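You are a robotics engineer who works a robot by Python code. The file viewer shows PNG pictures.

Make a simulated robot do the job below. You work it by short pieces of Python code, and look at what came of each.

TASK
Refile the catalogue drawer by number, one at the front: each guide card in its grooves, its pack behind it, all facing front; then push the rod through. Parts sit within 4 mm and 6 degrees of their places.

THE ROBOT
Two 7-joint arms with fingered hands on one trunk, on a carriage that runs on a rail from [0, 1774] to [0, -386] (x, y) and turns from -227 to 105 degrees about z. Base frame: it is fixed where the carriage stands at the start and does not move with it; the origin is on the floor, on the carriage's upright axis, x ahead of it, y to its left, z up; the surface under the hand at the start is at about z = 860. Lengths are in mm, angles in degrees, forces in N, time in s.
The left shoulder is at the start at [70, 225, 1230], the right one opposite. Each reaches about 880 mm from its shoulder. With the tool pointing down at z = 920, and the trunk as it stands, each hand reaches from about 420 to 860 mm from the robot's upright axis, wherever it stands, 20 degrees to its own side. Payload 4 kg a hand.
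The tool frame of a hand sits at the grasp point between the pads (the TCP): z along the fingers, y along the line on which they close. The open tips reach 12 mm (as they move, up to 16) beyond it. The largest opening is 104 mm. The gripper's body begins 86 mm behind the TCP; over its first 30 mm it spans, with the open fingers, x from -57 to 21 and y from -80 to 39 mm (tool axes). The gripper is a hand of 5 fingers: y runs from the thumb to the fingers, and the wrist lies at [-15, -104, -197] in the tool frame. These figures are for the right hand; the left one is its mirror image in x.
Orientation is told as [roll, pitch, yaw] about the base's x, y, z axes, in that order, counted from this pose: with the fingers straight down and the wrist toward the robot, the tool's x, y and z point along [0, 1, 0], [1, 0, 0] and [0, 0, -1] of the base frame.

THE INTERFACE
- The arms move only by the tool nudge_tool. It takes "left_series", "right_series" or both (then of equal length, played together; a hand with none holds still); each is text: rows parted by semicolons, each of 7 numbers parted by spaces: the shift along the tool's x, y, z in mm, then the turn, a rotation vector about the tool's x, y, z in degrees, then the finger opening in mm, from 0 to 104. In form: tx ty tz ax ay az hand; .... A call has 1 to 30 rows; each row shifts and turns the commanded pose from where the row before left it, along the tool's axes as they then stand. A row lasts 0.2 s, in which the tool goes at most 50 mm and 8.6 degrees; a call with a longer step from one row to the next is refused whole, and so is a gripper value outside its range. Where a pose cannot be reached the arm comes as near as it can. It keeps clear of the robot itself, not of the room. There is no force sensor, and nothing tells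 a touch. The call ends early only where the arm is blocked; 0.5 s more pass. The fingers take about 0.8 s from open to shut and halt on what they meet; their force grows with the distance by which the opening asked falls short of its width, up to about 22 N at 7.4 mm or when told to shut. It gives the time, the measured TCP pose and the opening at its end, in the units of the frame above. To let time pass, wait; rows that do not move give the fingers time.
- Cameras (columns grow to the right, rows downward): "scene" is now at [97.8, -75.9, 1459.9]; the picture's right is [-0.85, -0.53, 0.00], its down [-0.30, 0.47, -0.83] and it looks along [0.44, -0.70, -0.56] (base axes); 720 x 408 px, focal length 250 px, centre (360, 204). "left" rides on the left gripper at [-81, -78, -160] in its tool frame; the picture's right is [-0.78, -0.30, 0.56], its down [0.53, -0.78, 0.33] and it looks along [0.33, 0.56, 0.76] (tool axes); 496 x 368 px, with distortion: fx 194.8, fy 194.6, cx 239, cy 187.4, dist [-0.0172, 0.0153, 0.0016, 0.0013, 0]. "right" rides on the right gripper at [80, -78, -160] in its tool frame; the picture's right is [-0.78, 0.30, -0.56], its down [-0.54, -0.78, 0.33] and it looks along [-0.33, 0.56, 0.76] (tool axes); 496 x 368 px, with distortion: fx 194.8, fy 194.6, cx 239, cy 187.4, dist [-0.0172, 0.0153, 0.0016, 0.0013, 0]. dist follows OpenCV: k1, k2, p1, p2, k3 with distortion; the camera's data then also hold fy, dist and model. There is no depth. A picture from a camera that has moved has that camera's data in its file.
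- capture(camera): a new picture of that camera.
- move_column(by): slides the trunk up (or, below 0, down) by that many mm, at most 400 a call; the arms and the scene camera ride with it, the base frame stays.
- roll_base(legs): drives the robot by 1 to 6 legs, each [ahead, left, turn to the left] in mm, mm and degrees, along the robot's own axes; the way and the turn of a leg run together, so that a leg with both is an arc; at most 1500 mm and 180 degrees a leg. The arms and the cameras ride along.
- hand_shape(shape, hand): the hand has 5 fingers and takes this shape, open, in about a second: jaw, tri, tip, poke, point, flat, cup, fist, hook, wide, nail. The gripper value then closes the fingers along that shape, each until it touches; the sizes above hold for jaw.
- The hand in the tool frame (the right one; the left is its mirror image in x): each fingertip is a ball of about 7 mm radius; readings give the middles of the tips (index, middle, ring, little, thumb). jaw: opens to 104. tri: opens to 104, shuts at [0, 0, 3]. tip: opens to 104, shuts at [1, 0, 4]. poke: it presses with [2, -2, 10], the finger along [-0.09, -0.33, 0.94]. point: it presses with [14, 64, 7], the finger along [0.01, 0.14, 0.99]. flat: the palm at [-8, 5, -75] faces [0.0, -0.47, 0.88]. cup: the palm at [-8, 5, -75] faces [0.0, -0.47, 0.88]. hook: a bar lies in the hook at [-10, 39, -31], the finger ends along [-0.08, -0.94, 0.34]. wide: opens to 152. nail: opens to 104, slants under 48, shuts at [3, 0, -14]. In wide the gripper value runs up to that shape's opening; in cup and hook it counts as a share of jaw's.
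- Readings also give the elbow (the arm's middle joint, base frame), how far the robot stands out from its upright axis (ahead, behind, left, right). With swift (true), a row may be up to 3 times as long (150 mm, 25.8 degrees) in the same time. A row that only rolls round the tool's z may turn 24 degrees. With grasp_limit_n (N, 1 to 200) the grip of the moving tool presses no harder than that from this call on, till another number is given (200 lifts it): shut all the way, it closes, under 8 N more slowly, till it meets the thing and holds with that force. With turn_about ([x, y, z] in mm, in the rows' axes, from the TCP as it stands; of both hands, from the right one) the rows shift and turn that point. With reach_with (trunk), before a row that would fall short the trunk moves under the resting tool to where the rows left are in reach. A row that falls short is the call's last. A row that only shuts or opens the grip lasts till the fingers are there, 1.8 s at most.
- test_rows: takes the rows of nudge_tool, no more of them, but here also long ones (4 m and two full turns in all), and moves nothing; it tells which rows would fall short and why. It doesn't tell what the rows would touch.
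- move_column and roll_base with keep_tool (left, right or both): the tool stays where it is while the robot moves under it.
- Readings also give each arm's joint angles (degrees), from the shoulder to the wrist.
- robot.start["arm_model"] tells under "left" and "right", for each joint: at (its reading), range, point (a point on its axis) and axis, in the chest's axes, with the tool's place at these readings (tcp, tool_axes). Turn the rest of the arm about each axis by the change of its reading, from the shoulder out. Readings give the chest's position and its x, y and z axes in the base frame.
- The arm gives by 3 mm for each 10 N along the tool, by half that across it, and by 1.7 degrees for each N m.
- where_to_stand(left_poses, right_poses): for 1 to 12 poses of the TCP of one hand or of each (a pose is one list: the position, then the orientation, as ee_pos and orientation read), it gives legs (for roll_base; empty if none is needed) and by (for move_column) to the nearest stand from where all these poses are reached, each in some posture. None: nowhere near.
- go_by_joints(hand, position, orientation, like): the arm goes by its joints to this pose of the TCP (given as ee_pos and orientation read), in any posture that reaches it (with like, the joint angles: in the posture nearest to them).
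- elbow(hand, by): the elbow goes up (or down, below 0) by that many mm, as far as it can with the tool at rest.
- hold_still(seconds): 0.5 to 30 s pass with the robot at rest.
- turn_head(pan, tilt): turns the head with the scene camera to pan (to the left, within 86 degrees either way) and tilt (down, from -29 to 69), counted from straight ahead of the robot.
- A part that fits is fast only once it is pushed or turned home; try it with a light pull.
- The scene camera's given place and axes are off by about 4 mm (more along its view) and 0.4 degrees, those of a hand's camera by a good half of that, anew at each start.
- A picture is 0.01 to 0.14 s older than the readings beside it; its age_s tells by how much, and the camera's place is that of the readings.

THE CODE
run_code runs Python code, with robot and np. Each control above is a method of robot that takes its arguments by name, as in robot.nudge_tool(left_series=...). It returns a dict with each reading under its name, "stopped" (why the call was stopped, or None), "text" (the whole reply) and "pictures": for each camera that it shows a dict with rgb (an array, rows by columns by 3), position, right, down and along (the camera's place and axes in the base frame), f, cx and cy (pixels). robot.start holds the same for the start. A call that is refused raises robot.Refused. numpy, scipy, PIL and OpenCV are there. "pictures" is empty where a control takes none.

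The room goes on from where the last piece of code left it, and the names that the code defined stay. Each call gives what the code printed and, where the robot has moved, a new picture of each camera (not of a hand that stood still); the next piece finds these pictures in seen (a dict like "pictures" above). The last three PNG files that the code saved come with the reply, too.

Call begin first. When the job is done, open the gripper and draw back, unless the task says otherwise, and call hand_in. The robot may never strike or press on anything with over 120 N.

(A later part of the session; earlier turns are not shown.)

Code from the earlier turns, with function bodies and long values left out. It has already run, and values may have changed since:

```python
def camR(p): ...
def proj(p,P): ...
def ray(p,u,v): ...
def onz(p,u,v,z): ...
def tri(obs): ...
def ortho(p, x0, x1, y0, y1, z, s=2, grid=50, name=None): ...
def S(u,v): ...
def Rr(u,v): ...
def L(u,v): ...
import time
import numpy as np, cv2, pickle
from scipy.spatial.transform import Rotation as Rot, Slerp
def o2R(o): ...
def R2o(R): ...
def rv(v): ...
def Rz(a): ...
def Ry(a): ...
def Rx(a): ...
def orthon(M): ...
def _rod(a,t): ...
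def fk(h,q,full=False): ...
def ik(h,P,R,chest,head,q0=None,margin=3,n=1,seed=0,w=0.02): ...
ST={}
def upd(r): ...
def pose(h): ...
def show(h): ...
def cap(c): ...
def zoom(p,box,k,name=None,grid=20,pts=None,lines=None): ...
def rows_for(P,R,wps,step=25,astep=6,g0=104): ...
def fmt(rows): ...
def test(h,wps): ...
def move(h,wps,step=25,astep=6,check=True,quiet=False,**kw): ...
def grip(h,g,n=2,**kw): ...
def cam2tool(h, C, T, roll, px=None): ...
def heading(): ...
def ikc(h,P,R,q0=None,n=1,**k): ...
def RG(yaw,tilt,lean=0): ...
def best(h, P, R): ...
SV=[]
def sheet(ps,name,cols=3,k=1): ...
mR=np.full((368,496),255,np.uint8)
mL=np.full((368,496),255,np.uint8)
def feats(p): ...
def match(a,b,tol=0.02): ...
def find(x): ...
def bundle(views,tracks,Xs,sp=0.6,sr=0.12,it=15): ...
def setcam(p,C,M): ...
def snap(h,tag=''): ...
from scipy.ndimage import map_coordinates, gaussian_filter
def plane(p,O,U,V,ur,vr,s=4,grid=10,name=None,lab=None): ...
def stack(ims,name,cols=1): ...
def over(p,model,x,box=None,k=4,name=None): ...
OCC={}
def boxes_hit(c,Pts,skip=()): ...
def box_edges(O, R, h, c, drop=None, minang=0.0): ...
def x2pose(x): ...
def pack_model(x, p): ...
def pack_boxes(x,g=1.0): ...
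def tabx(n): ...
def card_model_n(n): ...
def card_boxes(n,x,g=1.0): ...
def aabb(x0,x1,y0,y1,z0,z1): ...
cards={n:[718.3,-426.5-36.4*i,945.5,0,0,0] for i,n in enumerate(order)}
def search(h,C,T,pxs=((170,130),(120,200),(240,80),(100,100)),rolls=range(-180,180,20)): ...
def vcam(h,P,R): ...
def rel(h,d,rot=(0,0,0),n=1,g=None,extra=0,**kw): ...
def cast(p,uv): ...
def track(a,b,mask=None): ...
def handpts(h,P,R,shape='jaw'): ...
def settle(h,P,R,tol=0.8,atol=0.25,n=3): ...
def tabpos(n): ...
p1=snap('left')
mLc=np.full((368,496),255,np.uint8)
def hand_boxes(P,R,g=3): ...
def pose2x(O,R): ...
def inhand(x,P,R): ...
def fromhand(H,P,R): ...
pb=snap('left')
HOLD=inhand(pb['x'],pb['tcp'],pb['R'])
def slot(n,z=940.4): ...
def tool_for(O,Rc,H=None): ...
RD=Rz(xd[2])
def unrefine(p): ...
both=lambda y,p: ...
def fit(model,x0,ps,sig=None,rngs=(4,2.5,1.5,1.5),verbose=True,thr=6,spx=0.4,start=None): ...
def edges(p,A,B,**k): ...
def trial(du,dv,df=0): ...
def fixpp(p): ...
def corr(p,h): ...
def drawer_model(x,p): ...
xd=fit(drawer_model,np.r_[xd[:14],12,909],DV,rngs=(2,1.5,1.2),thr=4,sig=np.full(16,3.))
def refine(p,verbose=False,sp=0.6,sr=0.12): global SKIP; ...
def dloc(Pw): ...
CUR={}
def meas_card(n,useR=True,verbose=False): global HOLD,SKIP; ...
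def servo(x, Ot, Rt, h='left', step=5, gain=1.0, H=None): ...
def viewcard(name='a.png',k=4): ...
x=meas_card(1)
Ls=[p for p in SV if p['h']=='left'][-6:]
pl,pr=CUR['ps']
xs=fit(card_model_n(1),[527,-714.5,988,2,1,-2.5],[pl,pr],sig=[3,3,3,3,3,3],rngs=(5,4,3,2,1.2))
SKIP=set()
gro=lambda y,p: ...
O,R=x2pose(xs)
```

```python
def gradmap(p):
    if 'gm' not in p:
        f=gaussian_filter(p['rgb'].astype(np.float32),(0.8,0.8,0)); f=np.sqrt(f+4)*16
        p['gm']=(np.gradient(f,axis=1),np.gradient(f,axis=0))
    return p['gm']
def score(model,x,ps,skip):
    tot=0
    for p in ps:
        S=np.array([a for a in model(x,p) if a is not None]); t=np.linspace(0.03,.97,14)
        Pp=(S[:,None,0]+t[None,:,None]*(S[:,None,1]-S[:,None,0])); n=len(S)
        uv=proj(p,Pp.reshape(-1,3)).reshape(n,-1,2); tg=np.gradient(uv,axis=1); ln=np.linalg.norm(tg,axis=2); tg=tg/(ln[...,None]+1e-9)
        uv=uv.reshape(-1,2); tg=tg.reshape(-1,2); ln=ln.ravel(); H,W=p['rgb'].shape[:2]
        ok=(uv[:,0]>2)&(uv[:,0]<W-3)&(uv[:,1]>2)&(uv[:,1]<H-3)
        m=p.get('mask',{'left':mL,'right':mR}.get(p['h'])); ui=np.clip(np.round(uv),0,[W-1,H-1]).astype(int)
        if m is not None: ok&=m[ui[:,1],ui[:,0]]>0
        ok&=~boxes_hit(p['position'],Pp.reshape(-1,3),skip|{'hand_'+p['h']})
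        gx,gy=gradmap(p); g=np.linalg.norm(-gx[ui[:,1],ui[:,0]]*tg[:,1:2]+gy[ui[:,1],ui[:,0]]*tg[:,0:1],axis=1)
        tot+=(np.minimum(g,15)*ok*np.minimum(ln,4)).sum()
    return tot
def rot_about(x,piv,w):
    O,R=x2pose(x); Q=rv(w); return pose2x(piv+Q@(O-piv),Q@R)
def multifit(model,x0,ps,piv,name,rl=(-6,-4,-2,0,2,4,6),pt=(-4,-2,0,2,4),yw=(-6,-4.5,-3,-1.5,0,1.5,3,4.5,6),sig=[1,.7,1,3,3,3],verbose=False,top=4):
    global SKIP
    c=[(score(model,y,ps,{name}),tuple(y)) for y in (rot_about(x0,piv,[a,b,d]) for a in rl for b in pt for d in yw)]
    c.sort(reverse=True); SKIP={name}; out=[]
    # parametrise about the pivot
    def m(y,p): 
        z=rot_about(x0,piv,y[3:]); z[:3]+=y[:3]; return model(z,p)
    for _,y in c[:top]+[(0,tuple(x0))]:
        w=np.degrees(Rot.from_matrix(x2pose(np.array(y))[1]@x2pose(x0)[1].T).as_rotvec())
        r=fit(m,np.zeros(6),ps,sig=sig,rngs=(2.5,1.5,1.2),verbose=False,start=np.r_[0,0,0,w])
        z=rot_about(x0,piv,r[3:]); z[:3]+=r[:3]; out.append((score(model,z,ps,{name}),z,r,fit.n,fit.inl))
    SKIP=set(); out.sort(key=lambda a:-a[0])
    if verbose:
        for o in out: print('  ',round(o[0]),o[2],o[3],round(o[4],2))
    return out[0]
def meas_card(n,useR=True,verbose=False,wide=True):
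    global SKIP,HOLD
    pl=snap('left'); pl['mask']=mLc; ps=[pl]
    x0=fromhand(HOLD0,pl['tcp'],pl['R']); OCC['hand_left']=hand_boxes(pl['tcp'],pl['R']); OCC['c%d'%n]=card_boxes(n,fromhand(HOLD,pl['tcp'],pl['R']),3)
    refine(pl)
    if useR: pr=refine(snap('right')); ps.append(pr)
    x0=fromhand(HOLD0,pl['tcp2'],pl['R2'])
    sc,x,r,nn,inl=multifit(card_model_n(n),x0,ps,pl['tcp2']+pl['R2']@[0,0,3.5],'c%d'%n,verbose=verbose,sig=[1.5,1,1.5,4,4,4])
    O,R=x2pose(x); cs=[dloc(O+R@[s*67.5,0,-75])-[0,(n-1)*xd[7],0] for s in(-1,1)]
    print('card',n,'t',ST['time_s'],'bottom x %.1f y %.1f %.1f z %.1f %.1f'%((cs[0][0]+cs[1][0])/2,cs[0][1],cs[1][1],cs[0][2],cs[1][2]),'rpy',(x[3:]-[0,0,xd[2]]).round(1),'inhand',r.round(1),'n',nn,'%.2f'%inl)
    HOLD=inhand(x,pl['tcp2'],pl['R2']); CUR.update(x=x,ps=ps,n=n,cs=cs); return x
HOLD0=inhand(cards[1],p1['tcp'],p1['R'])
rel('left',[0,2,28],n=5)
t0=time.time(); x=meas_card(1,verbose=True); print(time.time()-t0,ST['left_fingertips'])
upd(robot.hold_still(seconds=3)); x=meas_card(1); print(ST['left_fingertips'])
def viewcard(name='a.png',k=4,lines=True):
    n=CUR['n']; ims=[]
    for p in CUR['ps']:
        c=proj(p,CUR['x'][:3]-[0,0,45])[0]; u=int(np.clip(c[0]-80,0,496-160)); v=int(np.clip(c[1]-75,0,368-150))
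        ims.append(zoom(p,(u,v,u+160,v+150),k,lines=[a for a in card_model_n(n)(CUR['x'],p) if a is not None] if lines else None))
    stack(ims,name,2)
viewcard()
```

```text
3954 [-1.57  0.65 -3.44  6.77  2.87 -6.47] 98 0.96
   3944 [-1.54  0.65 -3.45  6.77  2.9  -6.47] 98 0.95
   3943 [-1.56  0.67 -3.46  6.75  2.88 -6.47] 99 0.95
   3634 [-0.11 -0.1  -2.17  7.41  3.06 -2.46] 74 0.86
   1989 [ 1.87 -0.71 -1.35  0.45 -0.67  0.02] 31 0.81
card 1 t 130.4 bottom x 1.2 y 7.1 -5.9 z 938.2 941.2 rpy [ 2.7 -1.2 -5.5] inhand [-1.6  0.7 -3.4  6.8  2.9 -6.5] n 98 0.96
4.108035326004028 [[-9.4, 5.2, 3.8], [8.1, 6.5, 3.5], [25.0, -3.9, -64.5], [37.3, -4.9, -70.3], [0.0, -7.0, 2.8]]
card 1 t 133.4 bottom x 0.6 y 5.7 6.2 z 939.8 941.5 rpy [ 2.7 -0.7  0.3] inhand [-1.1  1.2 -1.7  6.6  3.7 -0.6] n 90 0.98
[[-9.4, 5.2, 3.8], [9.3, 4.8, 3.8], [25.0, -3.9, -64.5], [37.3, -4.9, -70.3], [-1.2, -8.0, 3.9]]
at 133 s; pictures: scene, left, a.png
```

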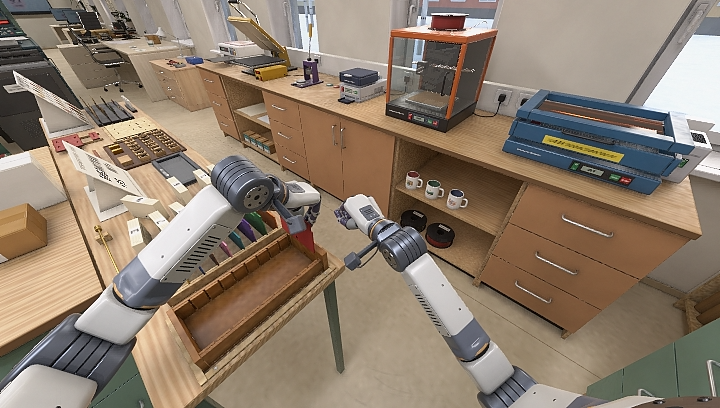

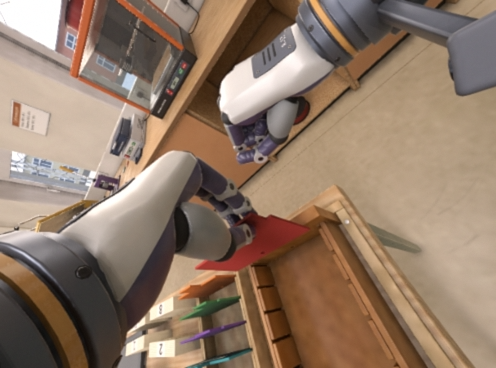

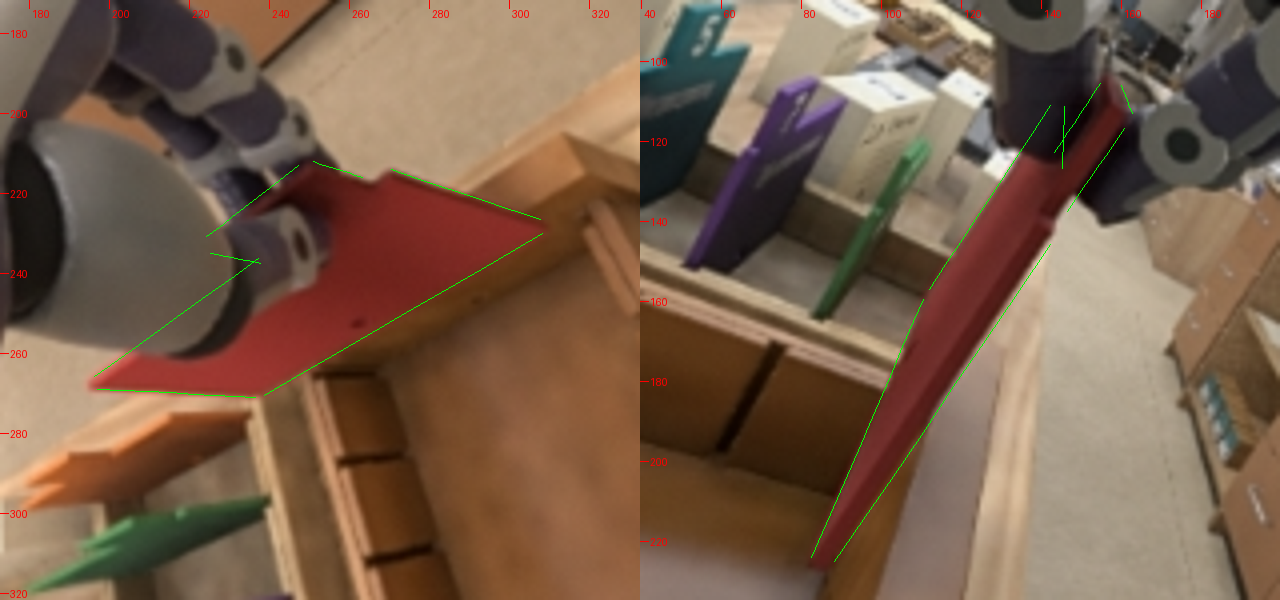

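```python
def watch(k,dt=0.5):
    out=[]
    for i in range(k):
        upd(robot.hold_still(seconds=dt)); p=snap('left'); p['mask']=mLc; out.append((ST['time_s'],p,ST['left_opening'],ST['left_fingertips']))
    return out
def report(W,n):
    for t,p,o,f in W:
        x0=fromhand(HOLD0,p['tcp'],p['R'])
        sc,x,r,nn,inl=multifit(card_model_n(n),x0,[p],p['tcp']+p['R']@[0,0,3.5],'c%d'%n,sig=[1,.5,1,4,4,4],top=2,rl=(-2,0,2,4,6,8,10),pt=(-2,1,4))
        print(t,r.round(1),nn,round(inl,2),o,f[0],f[1],f[4])
W1=watch(4)
grip('left',0,1,grasp_limit_n=200)
W2=watch(5)
report(W1,1); print(); report(W2,1)
```

```text
133.9 [-0.2  0.6 -0.8  7.2  4.7 -0.5] 52 0.9 0.4 [-9.4, 5.2, 3.8] [9.3, 4.8, 3.8] [-1.2, -8.0, 3.9]
134.4 [-0.5  0.8 -1.   7.   4.4 -0.6] 53 0.89 0.4 [-9.4, 5.2, 3.8] [9.3, 4.8, 3.8] [-1.2, -8.0, 3.9]
134.9 [-0.4  0.7 -0.8  7.   4.5 -0.6] 52 0.88 0.4 [-9.4, 5.2, 3.8] [9.3, 4.8, 3.8] [-1.2, -8.0, 3.9]
135.4 [-0.4  0.7 -0.9  7.1  4.4 -0.5] 52 0.9 0.4 [-9.4, 5.2, 3.8] [9.3, 4.8, 3.8] [-1.2, -8.0, 3.9]

136.5 [3.1 1.1 0.1 6.6 4.2 1.7] 33 0.94 0.4 [-11.2, 2.3, 2.9] [10.5, 5.1, 4.3] [0.7, -9.0, 3.0]
137.0 [ 3.2  0.9 -0.   6.   5.5  2.4] 38 0.89 0.4 [-11.2, 2.0, 2.7] [8.6, 5.2, 3.3] [0.0, -7.5, 3.0]
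137.5 [ 1.3  0.5 -0.1  6.5  3.7  2.3] 26 0.92 0.4 [-11.2, 2.0, 2.7] [8.6, 5.2, 3.3] [0.0, -7.5, 3.0]
138.1 [-0.3  0.8 -1.2  4.6  2.5  1.4] 51 0.94 0.4 [-8.0, 4.6, 3.8] [8.4, 5.3, 2.7] [-1.4, -6.3, 3.1]
138.6 [-0.3  0.8 -1.3  5.2  2.3  3. ] 54 0.91 0.4 [-9.1, 4.4, 4.2] [10.9, 3.9, 2.8] [-1.4, -6.3, 3.1]
at 139 s; pictures: scene
```

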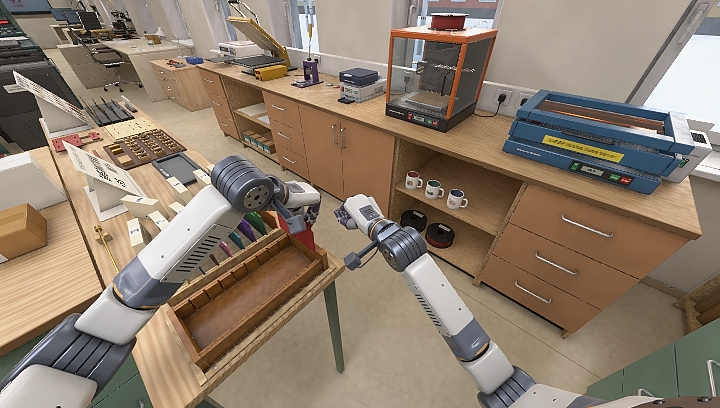

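```python
W3=watch(7,0.8); report(W3,1)
stack([zoom(w[1],(180,195,320,285),2.5) for w in W2+W3],'a.png',4)
```

```text
139.4 [-0.2  0.7 -1.1  5.2  2.2  3. ] 55 0.91 0.4 [-9.1, 4.4, 4.2] [10.9, 3.9, 2.8] [-1.4, -6.3, 3.1]
140.2 [-0.   0.7 -0.9  5.8  3.4  1.5] 51 0.92 0.4 [-9.5, 3.9, 3.8] [10.8, 5.6, 2.4] [-1.4, -6.3, 3.1]
141.0 [-0.7  0.5 -0.9  4.9  3.3  3.4] 47 0.98 0.4 [-8.8, 5.3, 2.7] [5.9, 3.8, 3.0] [-2.3, -6.8, 3.5]
141.8 [-0.1  0.6 -0.8  5.7  3.5  2.3] 55 0.82 0.4 [-8.8, 5.3, 2.7] [10.7, 4.7, 3.4] [-0.1, -6.7, 2.5]
142.6 [ 0.4  1.1 -1.7  3.6  1.6  6.6] 53 0.92 0.4 [-6.5, 5.8, 3.8] [14.6, 2.8, 2.5] [-0.2, -7.5, 3.1]
143.4 [-0.5  0.9 -1.4  4.9  4.2  2.9] 54 1.0 0.4 [-8.4, 5.1, 3.8] [8.8, 5.4, 4.0] [0.9, -7.4, 3.2]
144.2 [-0.9  0.9 -1.6  5.3  4.5  2. ] 57 0.96 0.4 [-8.4, 5.1, 3.8] [5.5, 5.0, 2.7] [-0.8, -7.0, 3.2]
at 144 s; pictures: scene, a.png
```

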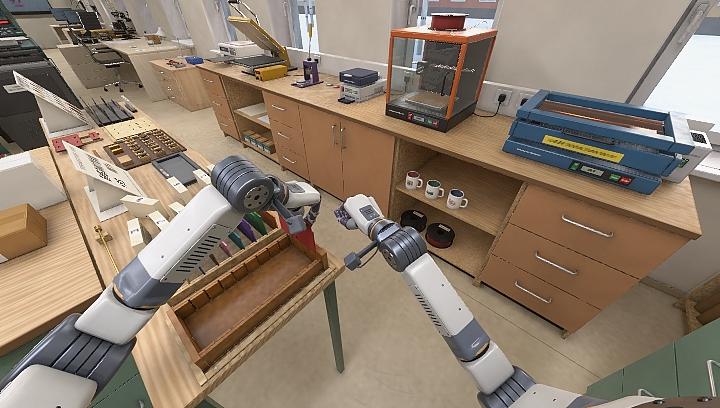

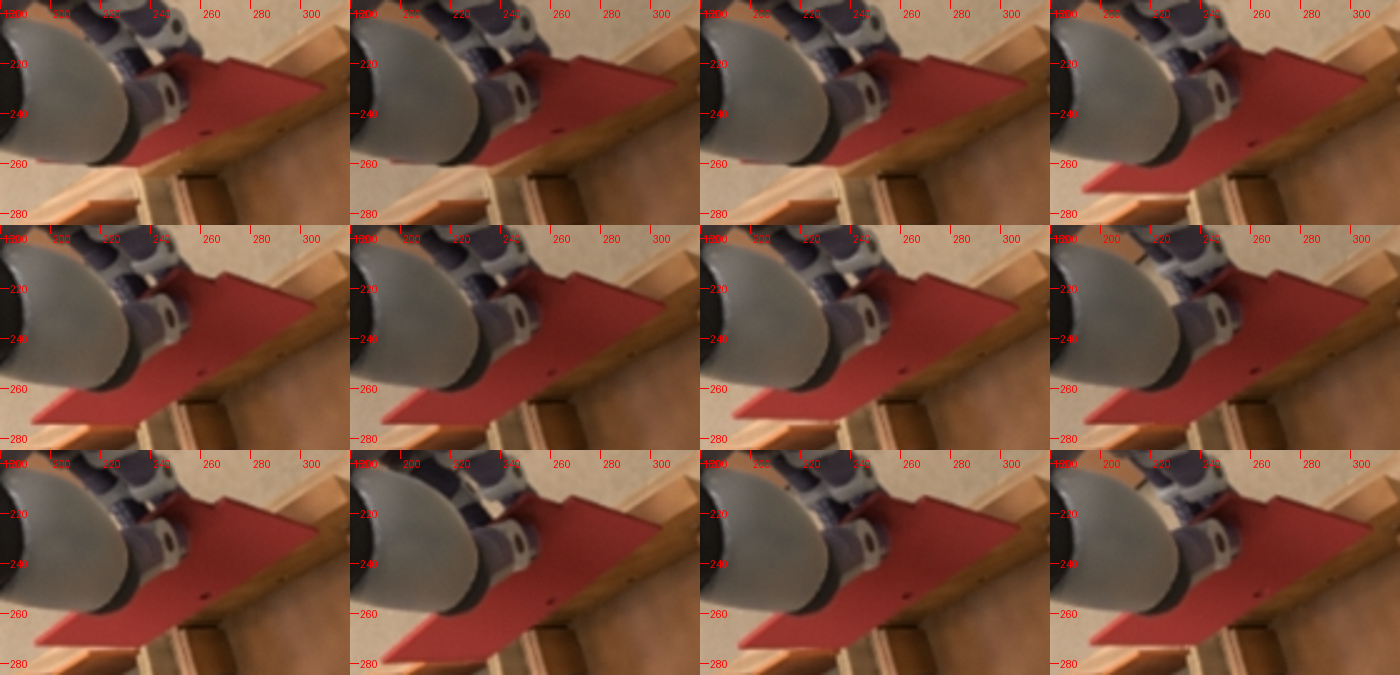

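```python
grip('left',0,1,grasp_limit_n=6)
W3=watch(7,0.8); report(W3,1)
stack([zoom(w[1],(180,195,320,285),2.5) for w in W3],'a.png',4)
```

```text
145.7 [-0.4  0.6 -0.4  7.2  6.7 -4.6] 42 0.98 0.4 [-7.4, 3.7, 4.0] [7.3, 6.0, 3.7] [0.4, -8.2, 2.9]
146.5 [ 2.2  0.6 -0.   5.2  4.9  2.9] 38 0.89 0.4 [-7.4, 3.7, 4.0] [7.3, 6.0, 3.7] [0.4, -8.2, 2.9]
147.3 [-0.5  0.6 -0.4  7.2  6.6 -4.6] 41 1.0 0.4 [-7.4, 3.7, 4.0] [7.3, 6.0, 3.7] [0.4, -8.2, 2.9]
148.1 [ 1.9  0.6 -0.4  4.8  5.3  3.3] 37 0.89 0.4 [-9.2, 4.9, 4.4] [9.6, 4.8, 3.6] [-0.2, -8.9, 3.2]
148.9 [ 1.8  0.6 -0.4  4.9  5.5  3.2] 36 0.92 0.4 [-9.2, 4.9, 4.4] [9.6, 4.8, 3.6] [-0.2, -8.9, 3.2]
149.7 [ 0.9  0.5 -0.3  3.3  6.4  4.4] 35 0.97 0.4 [-9.2, 4.9, 4.4] [8.6, 6.1, 4.4] [-1.5, -7.9, 3.1]
150.5 [ 0.8  0.6 -0.4  3.2  6.3  4.4] 37 0.86 0.4 [-9.2, 4.9, 4.4] [8.6, 6.1, 4.4] [-1.5, -7.9, 3.1]
at 151 s; pictures: scene, a.png
```

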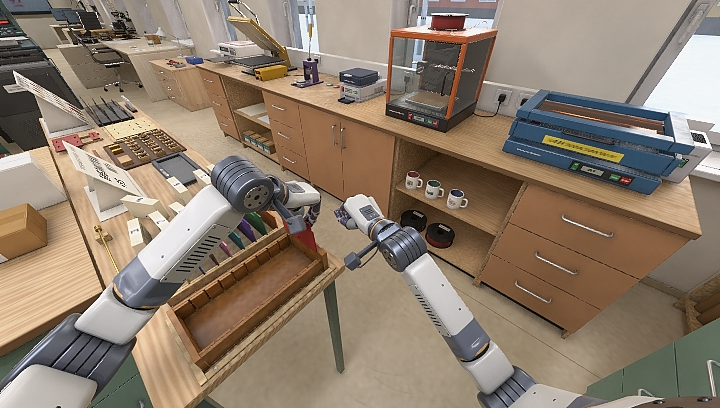

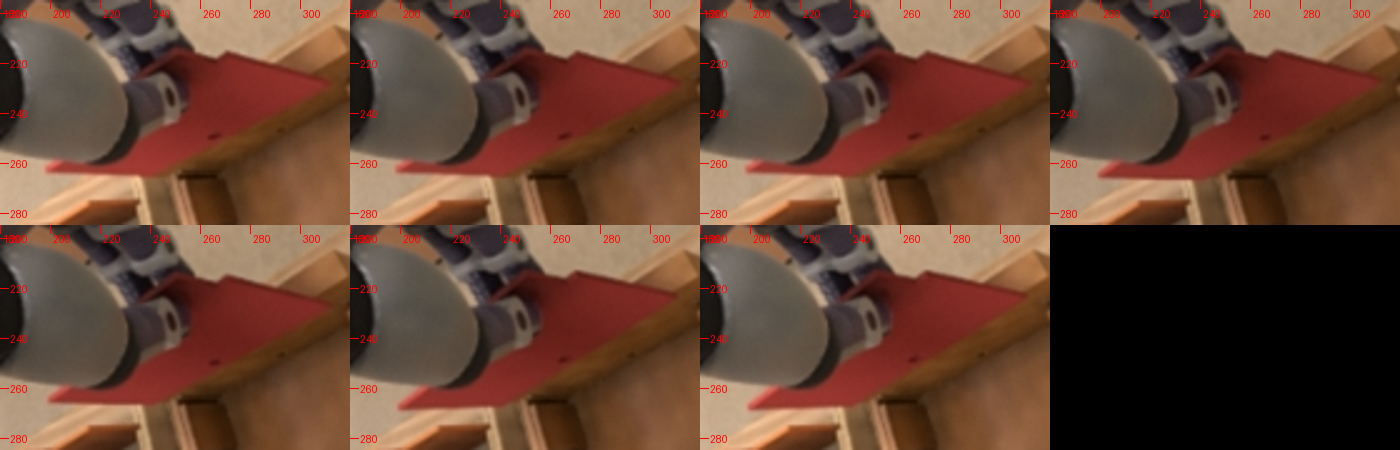

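```python
def meas_card(n,useR=True,verbose=False,rl=(-4,-2,0,2,4),pt=(-3,0,3),yw=(-6,-4.5,-3,-1.5,0,1.5,3,4.5,6)):
    global SKIP,HOLD
    pl=snap('left'); pl['mask']=mLc; ps=[pl]
    if useR: pr=snap('right'); ps.append(pr)
    OCC['hand_left']=hand_boxes(pl['tcp'],pl['R']); OCC['c%d'%n]=card_boxes(n,fromhand(HOLD,pl['tcp'],pl['R']),4)
    for p in ps: refine(p)
    x0=fromhand(HOLD,pl['tcp2'],pl['R2'])
    sc,x,r,nn,inl=multifit(card_model_n(n),x0,ps,pl['tcp2']+pl['R2']@[0,0,3.5],'c%d'%n,verbose=verbose,sig=[1.2,.8,1.2,4,4,4],rl=rl,pt=pt,yw=yw)
    O,R=x2pose(x); cs=[dloc(O+R@[s*67.5,0,-75])-[0,(n-1)*xd[7],0] for s in(-1,1)]
    print('card',n,'t',ST['time_s'],'bottom x %.1f y %.1f %.1f z %.1f %.1f'%((cs[0][0]+cs[1][0])/2,cs[0][1],cs[1][1],cs[0][2],cs[1][2]),'rpy',(x[3:]-[0,0,xd[2]]).round(1),'chg',r.round(1),'n',nn,'%.2f'%inl)
    HOLD=inhand(x,pl['tcp2'],pl['R2']); CUR.update(x=x,ps=ps,n=n,cs=cs); return x
grip('left',0,1,grasp_limit_n=9)
x=meas_card(1,verbose=True,pt=(0,3,6,9,12)); viewcard()
```

```text
4500 [-0.98  0.36  0.45 -2.45  1.28  1.77] 124 0.98
   4500 [-0.97  0.36  0.42 -2.45  1.29  1.77] 123 0.98
   4458 [-0.97  0.33  0.85 -2.4   1.33  1.76] 122 0.97
   4458 [-0.99  0.35  0.82 -2.42  1.31  1.77] 121 0.98
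   3469 [-1.43 -0.09  3.19 -0.38  0.18  0.69] 73 0.79
card 1 t 151.0 bottom x -2.3 y 1.6 6.3 z 940.6 939.4 rpy [0.3 0.5 2. ] chg [-1.   0.4  0.4 -2.4  1.3  1.8] n 124 0.98
at 151 s; pictures: scene, a.png
```

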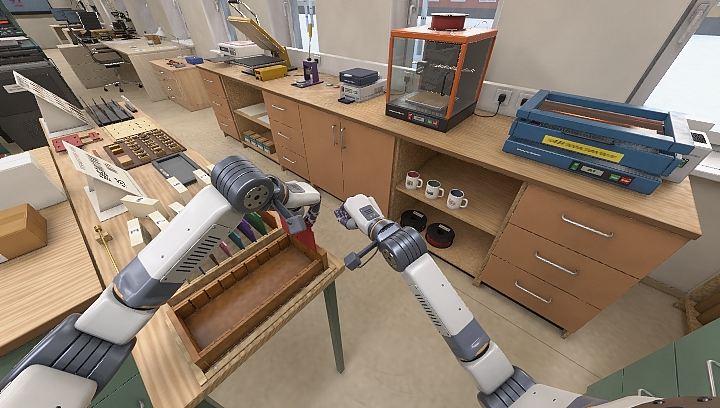

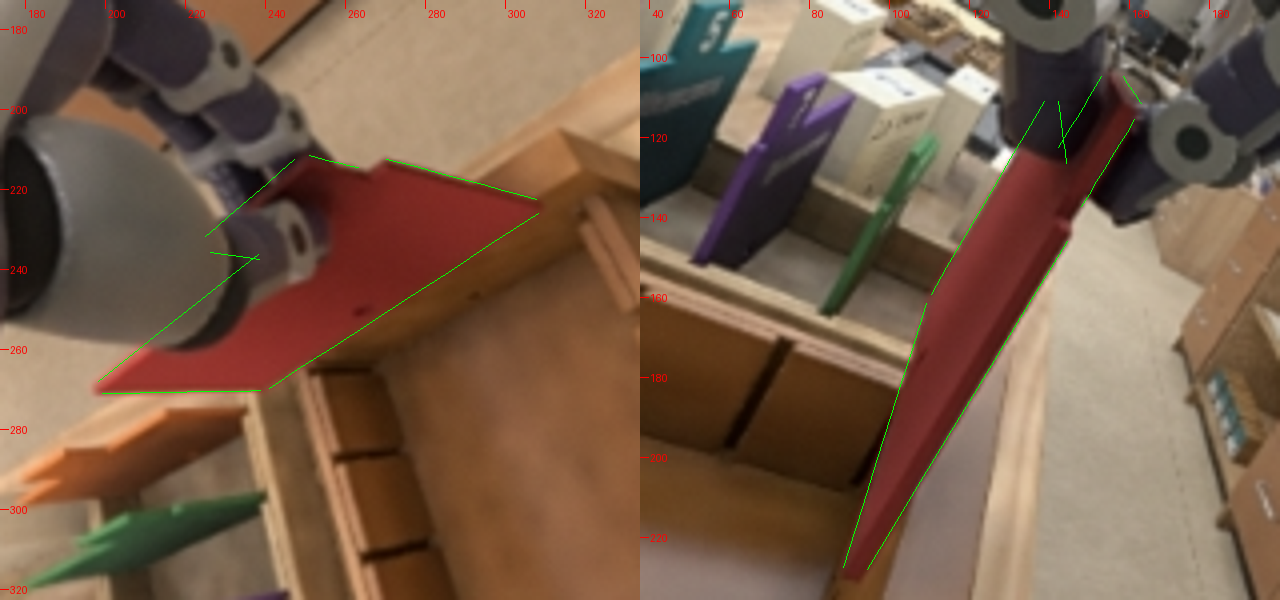

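```python
def aligned(tx=1.3,ty=1.2):
    cs=CUR['cs']; return abs(cs[0][0]+cs[1][0])/2<tx and abs(cs[0][1])<ty and abs(cs[1][1])<ty
servo(x,slot(1,75+936),RD); x=meas_card(1)
servo(x,slot(1,75+914),RD,step=8); x=meas_card(1)
for i in range(4):
    if aligned(): 
        servo(x,slot(1,75+900),RD,gain=0.5); x=meas_card(1); break
    servo(x,slot(1,75+913.5),RD,gain=0.9); x=meas_card(1)
viewcard()
```

```text
card 1 t 151.7 bottom x -1.6 y -1.1 2.7 z 937.0 935.6 rpy [0.2 0.6 1.6] chg [ 0.   0.3 -0.1  0.5  0.3  1.5] n 123 0.96
card 1 t 152.7 bottom x 0.9 y 1.0 1.0 z 913.3 914.0 rpy [ 0.1 -0.3 -0. ] chg [ 2.   0.3 -0.4  0.  -0.3 -0.2] n 114 0.96
card 1 t 153.7 bottom x 1.0 y -0.6 0.2 z 900.6 907.9 rpy [-0.4 -3.1  0.3] chg [-2.8  0.1  0.6 -0.4 -2.5  0.5] n 112 0.98
at 154 s; pictures: scene, left, a.png
```

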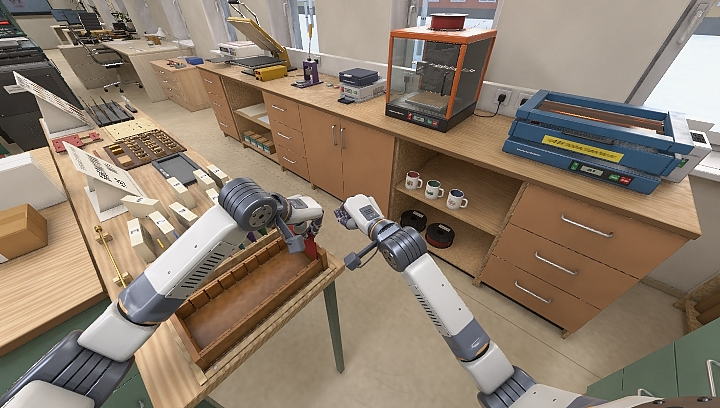

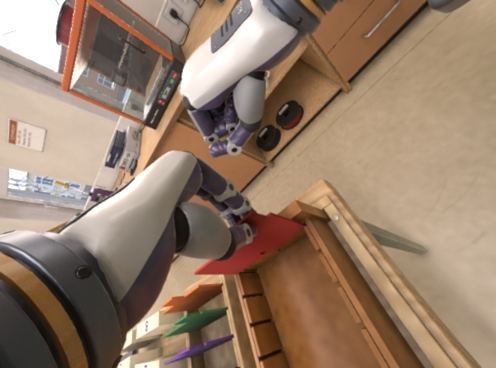

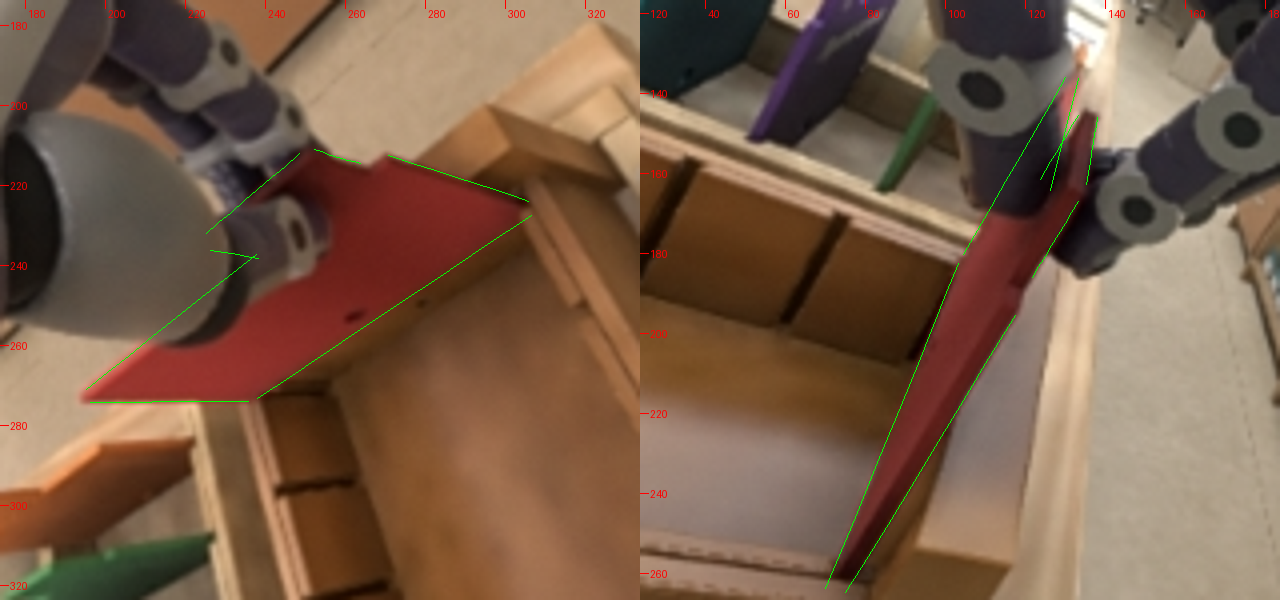

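```python
servo(x,slot(1,75+901)+[-0.3,0,0],RD,step=2); x=meas_card(1,rl=(-2,0,2),yw=(-1.5,0,1.5)); viewcard()
```

```text
card 1 t 154.4 bottom x 1.0 y -0.6 0.4 z 902.5 908.5 rpy [-0.2 -2.6  0.4] chg [ 0.  -0.1  0.3  0.3 -2.9  0.5] n 115 0.97
at 154 s; pictures: scene, left, a.png
```

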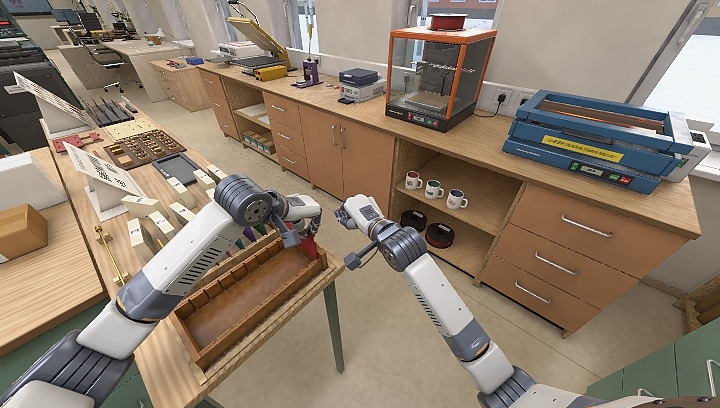

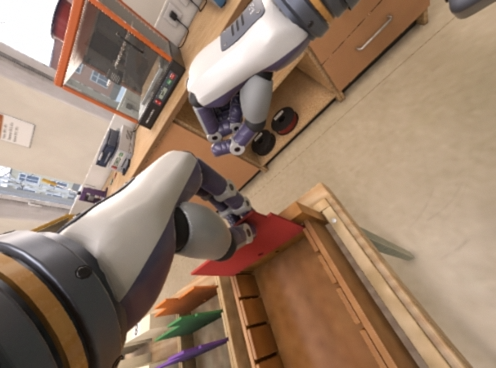

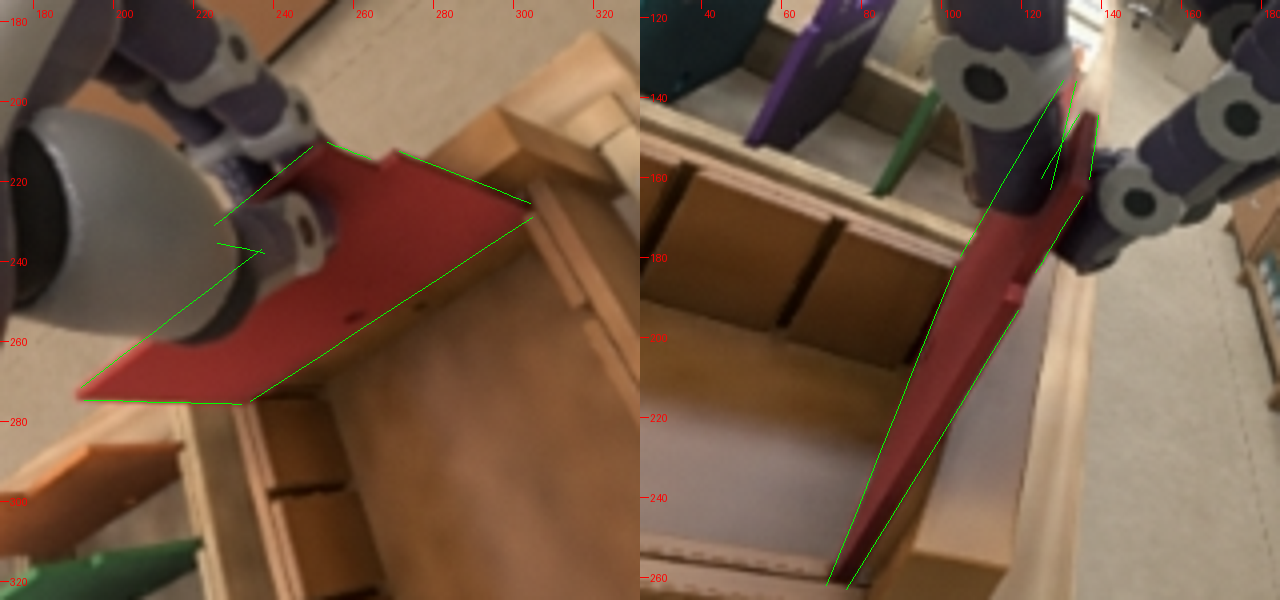

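```python
def at_bottom(n,bx,by,bz,rpy):
    R=RD@rv([0,0,rpy[2]])@rv([0,rpy[1],0])@rv([rpy[0],0,0]); return slot(n,bz)+RD@[bx,by,0]+R@[0,0,75],R
K=dict(rl=(-2,0,2),yw=(-1.5,0,1.5))
servo(x,*at_bottom(1,-0.6,0,909.5,(0,-1.5,0)),step=2); x=meas_card(1,**K)
if abs(CUR['cs'][0][0]+CUR['cs'][1][0]+1)/2>0.7: servo(x,*at_bottom(1,-0.5,0,909,(0,-1.2,0)),step=2); x=meas_card(1,**K)
servo(x,*at_bottom(1,-0.5,0,902,(0,-0.5,0)),step=2,gain=0.7); x=meas_card(1,**K); viewcard()
```

```text
card 1 t 155.5 bottom x 0.7 y 0.2 0.3 z 906.7 908.6 rpy [ 0.2 -0.8  0. ] chg [ 0.3 -0.3 -0.7 -0.3  0.7 -0.1] n 116 0.97
card 1 t 156.4 bottom x 1.6 y 0.2 0.2 z 905.7 908.9 rpy [ 0.6 -1.4  0. ] chg [ 0.5 -0.2 -0.3  0.6 -0.3  0. ] n 119 0.93
card 1 t 157.3 bottom x 1.3 y 0.2 0.2 z 901.3 908.4 rpy [-0.1 -3.   0. ] chg [-0.5 -0.3  0.9 -0.2 -2.1  0.1] n 111 0.97
at 157 s; pictures: scene, a.png
```

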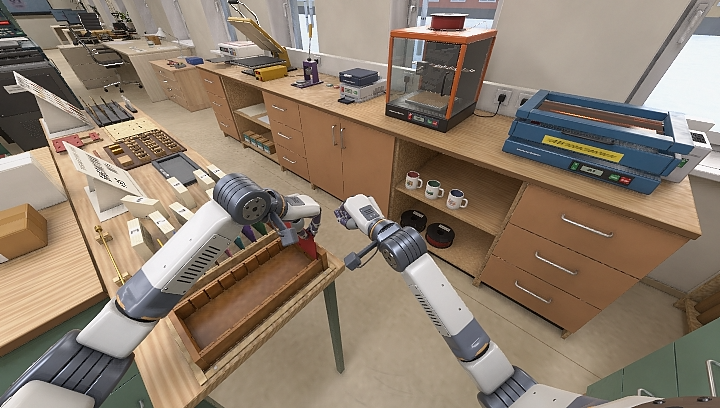

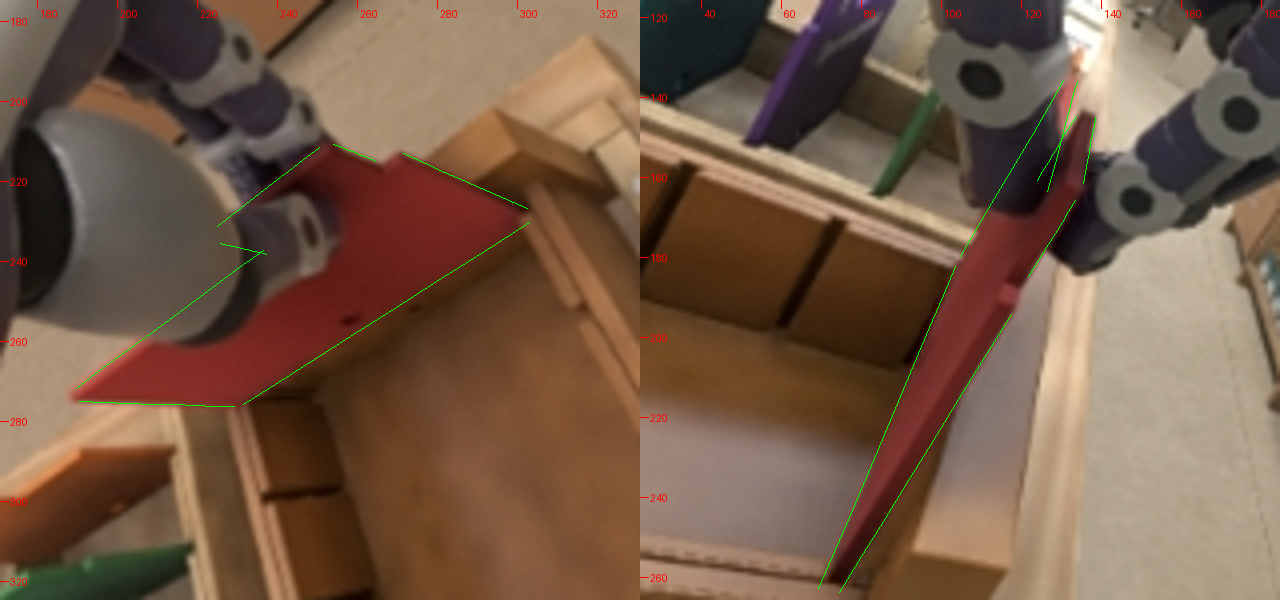

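```python
rel('left',[0,0,7],n=2); x=meas_card(1,**K); show('left')
```

```text
card 1 t 158.1 bottom x 1.1 y -0.2 0.2 z 906.7 908.1 rpy [-0.4 -0.6  0.1] chg [ 1.4 -0.1  0.2 -0.6  2.4 -0.1] n 111 0.98
left pos [482.4, -715.7, 996.3] ori [9.5, -4.3, -93.0] open 0.4 q [54.6, 19.4, -49.8, 97.9, 49.7, -75.0, -4.7] elb [465.2, -306.4, 1052.1] chest [-0.1, -383.7, 1230.0] t 158.1 stop None
at 158 s; pictures: scene, left
```

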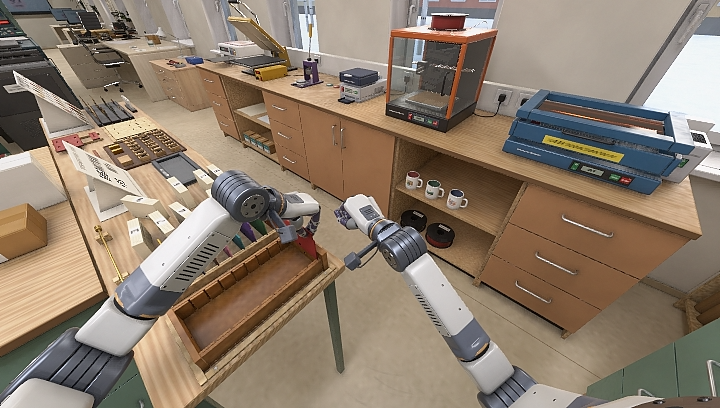

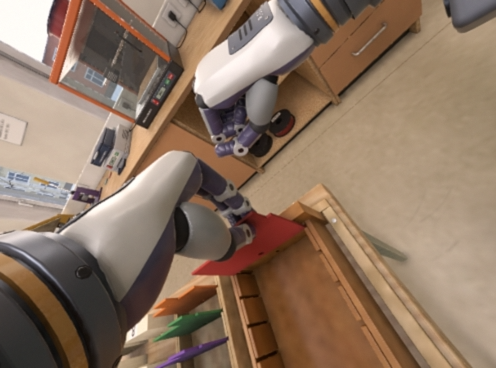

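```python
rel('left',[-2.5,0,0],n=2); x=meas_card(1,**K); show('left')
rel('left',[0,0,-4],n=2); x=meas_card(1,**K); show('left'); viewcard(lines=False,k=5)
```

```text
card 1 t 158.7 bottom x -1.6 y -0.1 -0.6 z 907.2 905.7 rpy [-0.7  0.6 -0.2] chg [-0.4  0.1 -1.5 -0.2  1.2 -0.1] n 108 0.98
left pos [481.4, -715.3, 997.5] ori [9.4, -4.4, -93.2] open 0.4 q [54.5, 19.5, -49.8, 98.2, 49.7, -75.1, -4.6] elb [464.3, -302.6, 1052.4] chest [-0.0, -383.7, 1230.1] t 158.7 stop None
card 1 t 159.4 bottom x -1.2 y -0.7 -0.8 z 902.1 901.8 rpy [-0.4  0.1 -0. ] chg [ 0.  -1.4 -0.1  0.2 -0.5  0.1] n 103 0.98
left pos [481.4, -715.4, 992.9] ori [9.4, -4.4, -93.2] open 0.4 q [54.1, 19.4, -50.0, 98.1, 49.3, -74.6, -4.6] elb [464.3, -300.3, 1047.2] chest [0.1, -383.6, 1230.1] t 159.4 stop None
at 159 s; pictures: scene, left, a.png
```

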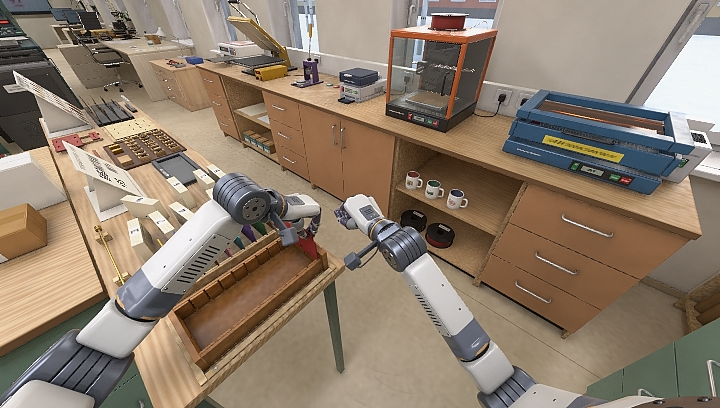

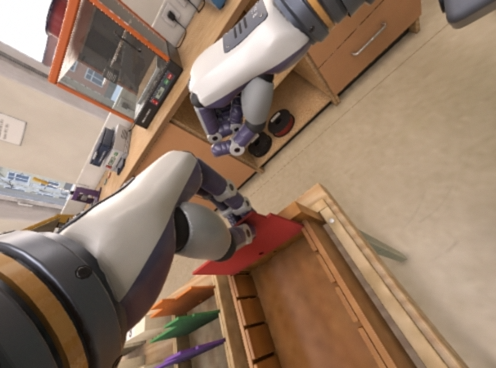

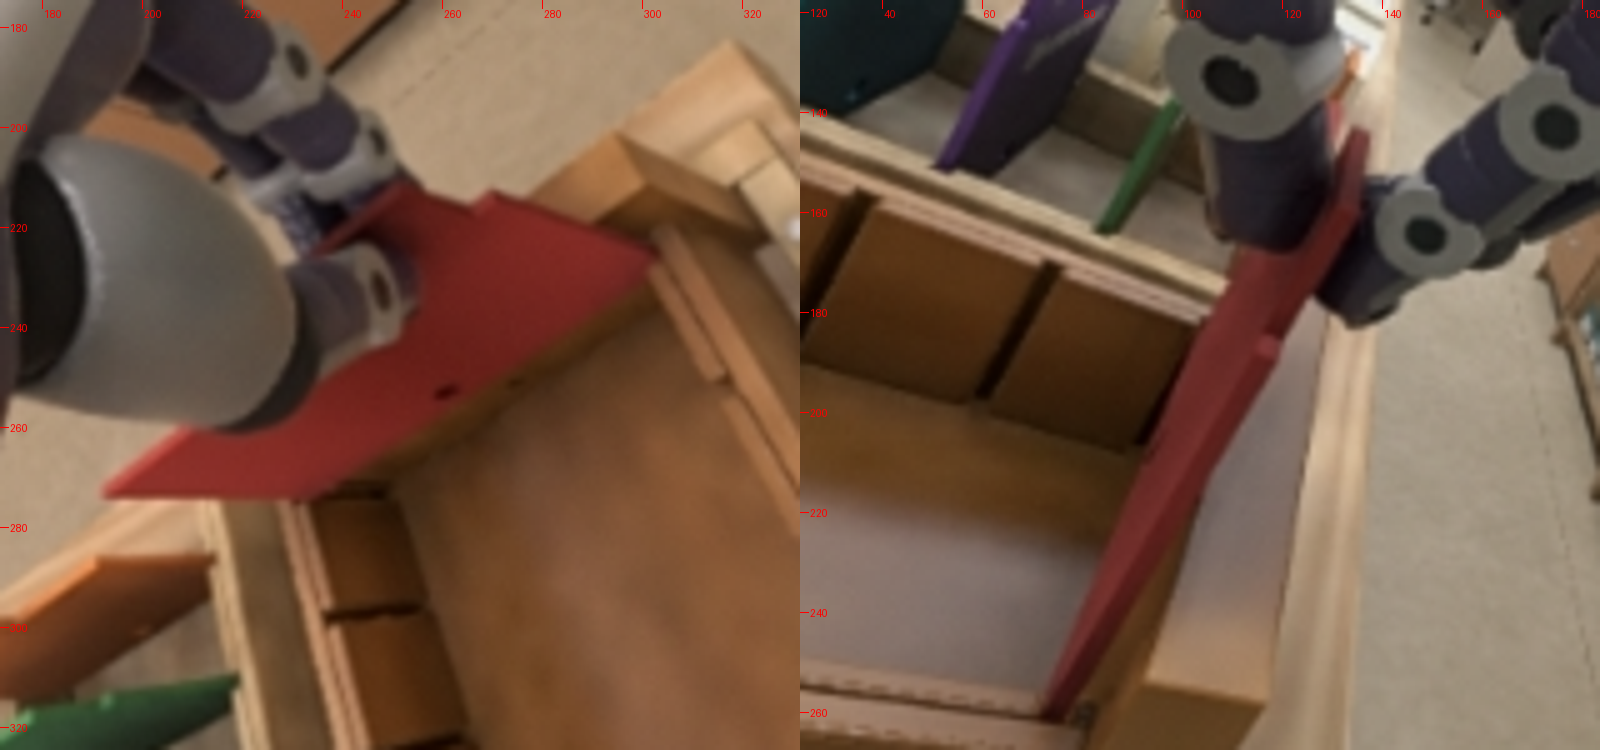

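```python
K=dict(rl=(-1,0,1),yw=(0,),pt=(-2,0,2))
rel('left',[0.3,0.3,-12],n=3); x=meas_card(1,**K)
rel('left',[0,0,-12],n=3); x=meas_card(1,**K); show('left'); viewcard(lines=False,k=4)
```

```text
card 1 t 160.4 bottom x -0.6 y -0.7 -0.8 z 889.9 889.1 rpy [-1.   0.4 -0. ] chg [ 0.8  0.4 -0.4 -0.6  0.2  0.1] n 96 0.98
card 1 t 161.3 bottom x 0.2 y -1.5 -1.2 z 876.5 878.4 rpy [-1.1 -0.8  0.1] chg [ 0.4  0.8  0.3 -0.1 -1.1  0.1] n 90 0.92
left pos [479.8, -715.9, 967.5] ori [9.4, -4.4, -93.2] open 0.4 q [51.7, 19.8, -50.9, 97.4, 47.8, -72.0, -5.5] elb [455.9, -298.6, 1036.9] chest [0.1, -383.6, 1230.1] t 161.3 stop None
at 161 s; pictures: scene, left, a.png
```

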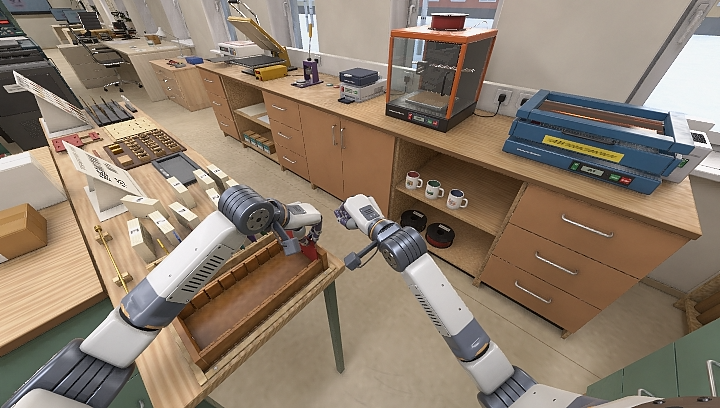

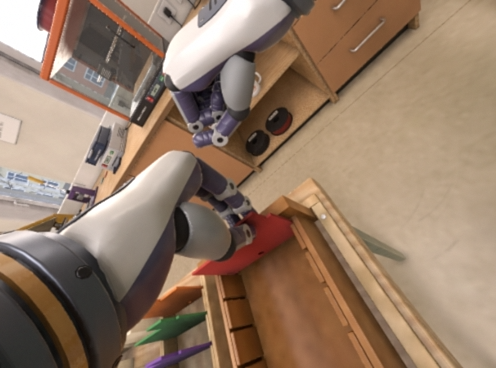

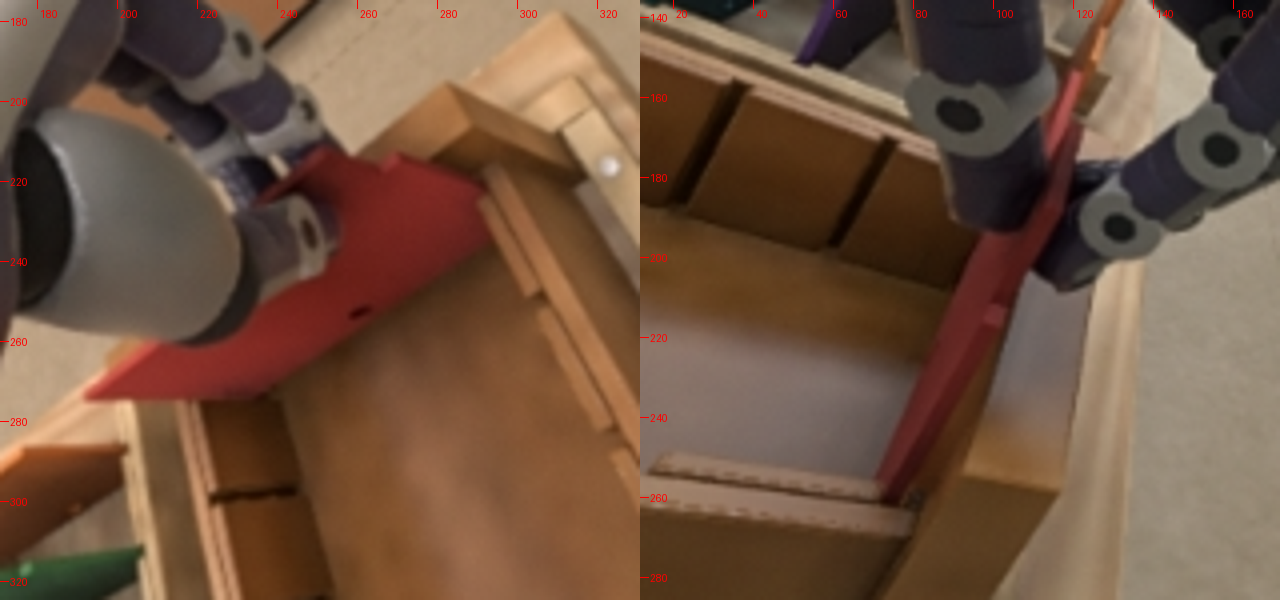

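```python
rel('left',[0.8,-0.5,-11.5],n=3); x=meas_card(1,**K)
grip('left',20,3); rel('left',[0,0,45],n=3)
def seated_card(n):
    global SKIP
    pl=snap('left'); pl['mask']=mL&mLc; pr=snap('right'); OCC['hand_left']=hand_boxes(pl['tcp'],pl['R'],20)
    x0=pose2x(slot(n,940),RD); OCC['c%d'%n]=card_boxes(n,x0,1.5); refine(pl); refine(pr); SKIP={'c%d'%n}
    x=fit(card_model_n(n),x0,[pl,pr],sig=[2,1,3,1,1,.5],rngs=(2.5,1.5,1.2),verbose=False); SKIP=set()
    print('seated',n,(dloc(x[:3])-[0,(n-1)*xd[7],940]).round(1),x[3:].round(1),fit.n,round(fit.inl,2)); cards[n]=x; OCC['c%d'%n]=card_boxes(n,x,1); CUR.update(x=x,ps=[pl,pr],n=n)
seated_card(1); viewcard()
```

```text
card 1 t 162.3 bottom x 2.4 y -1.6 -1.7 z 864.5 867.3 rpy [-0.6 -1.2 -0.1] chg [ 1.3 -1.2 -2.5  0.5 -0.4 -0.2] n 72 0.97
seated 1 [ 1.  -1.2 -1.4] [ 0.1 -0.3  0.2] 75 0.95
at 165 s; pictures: scene, left, a.png
```

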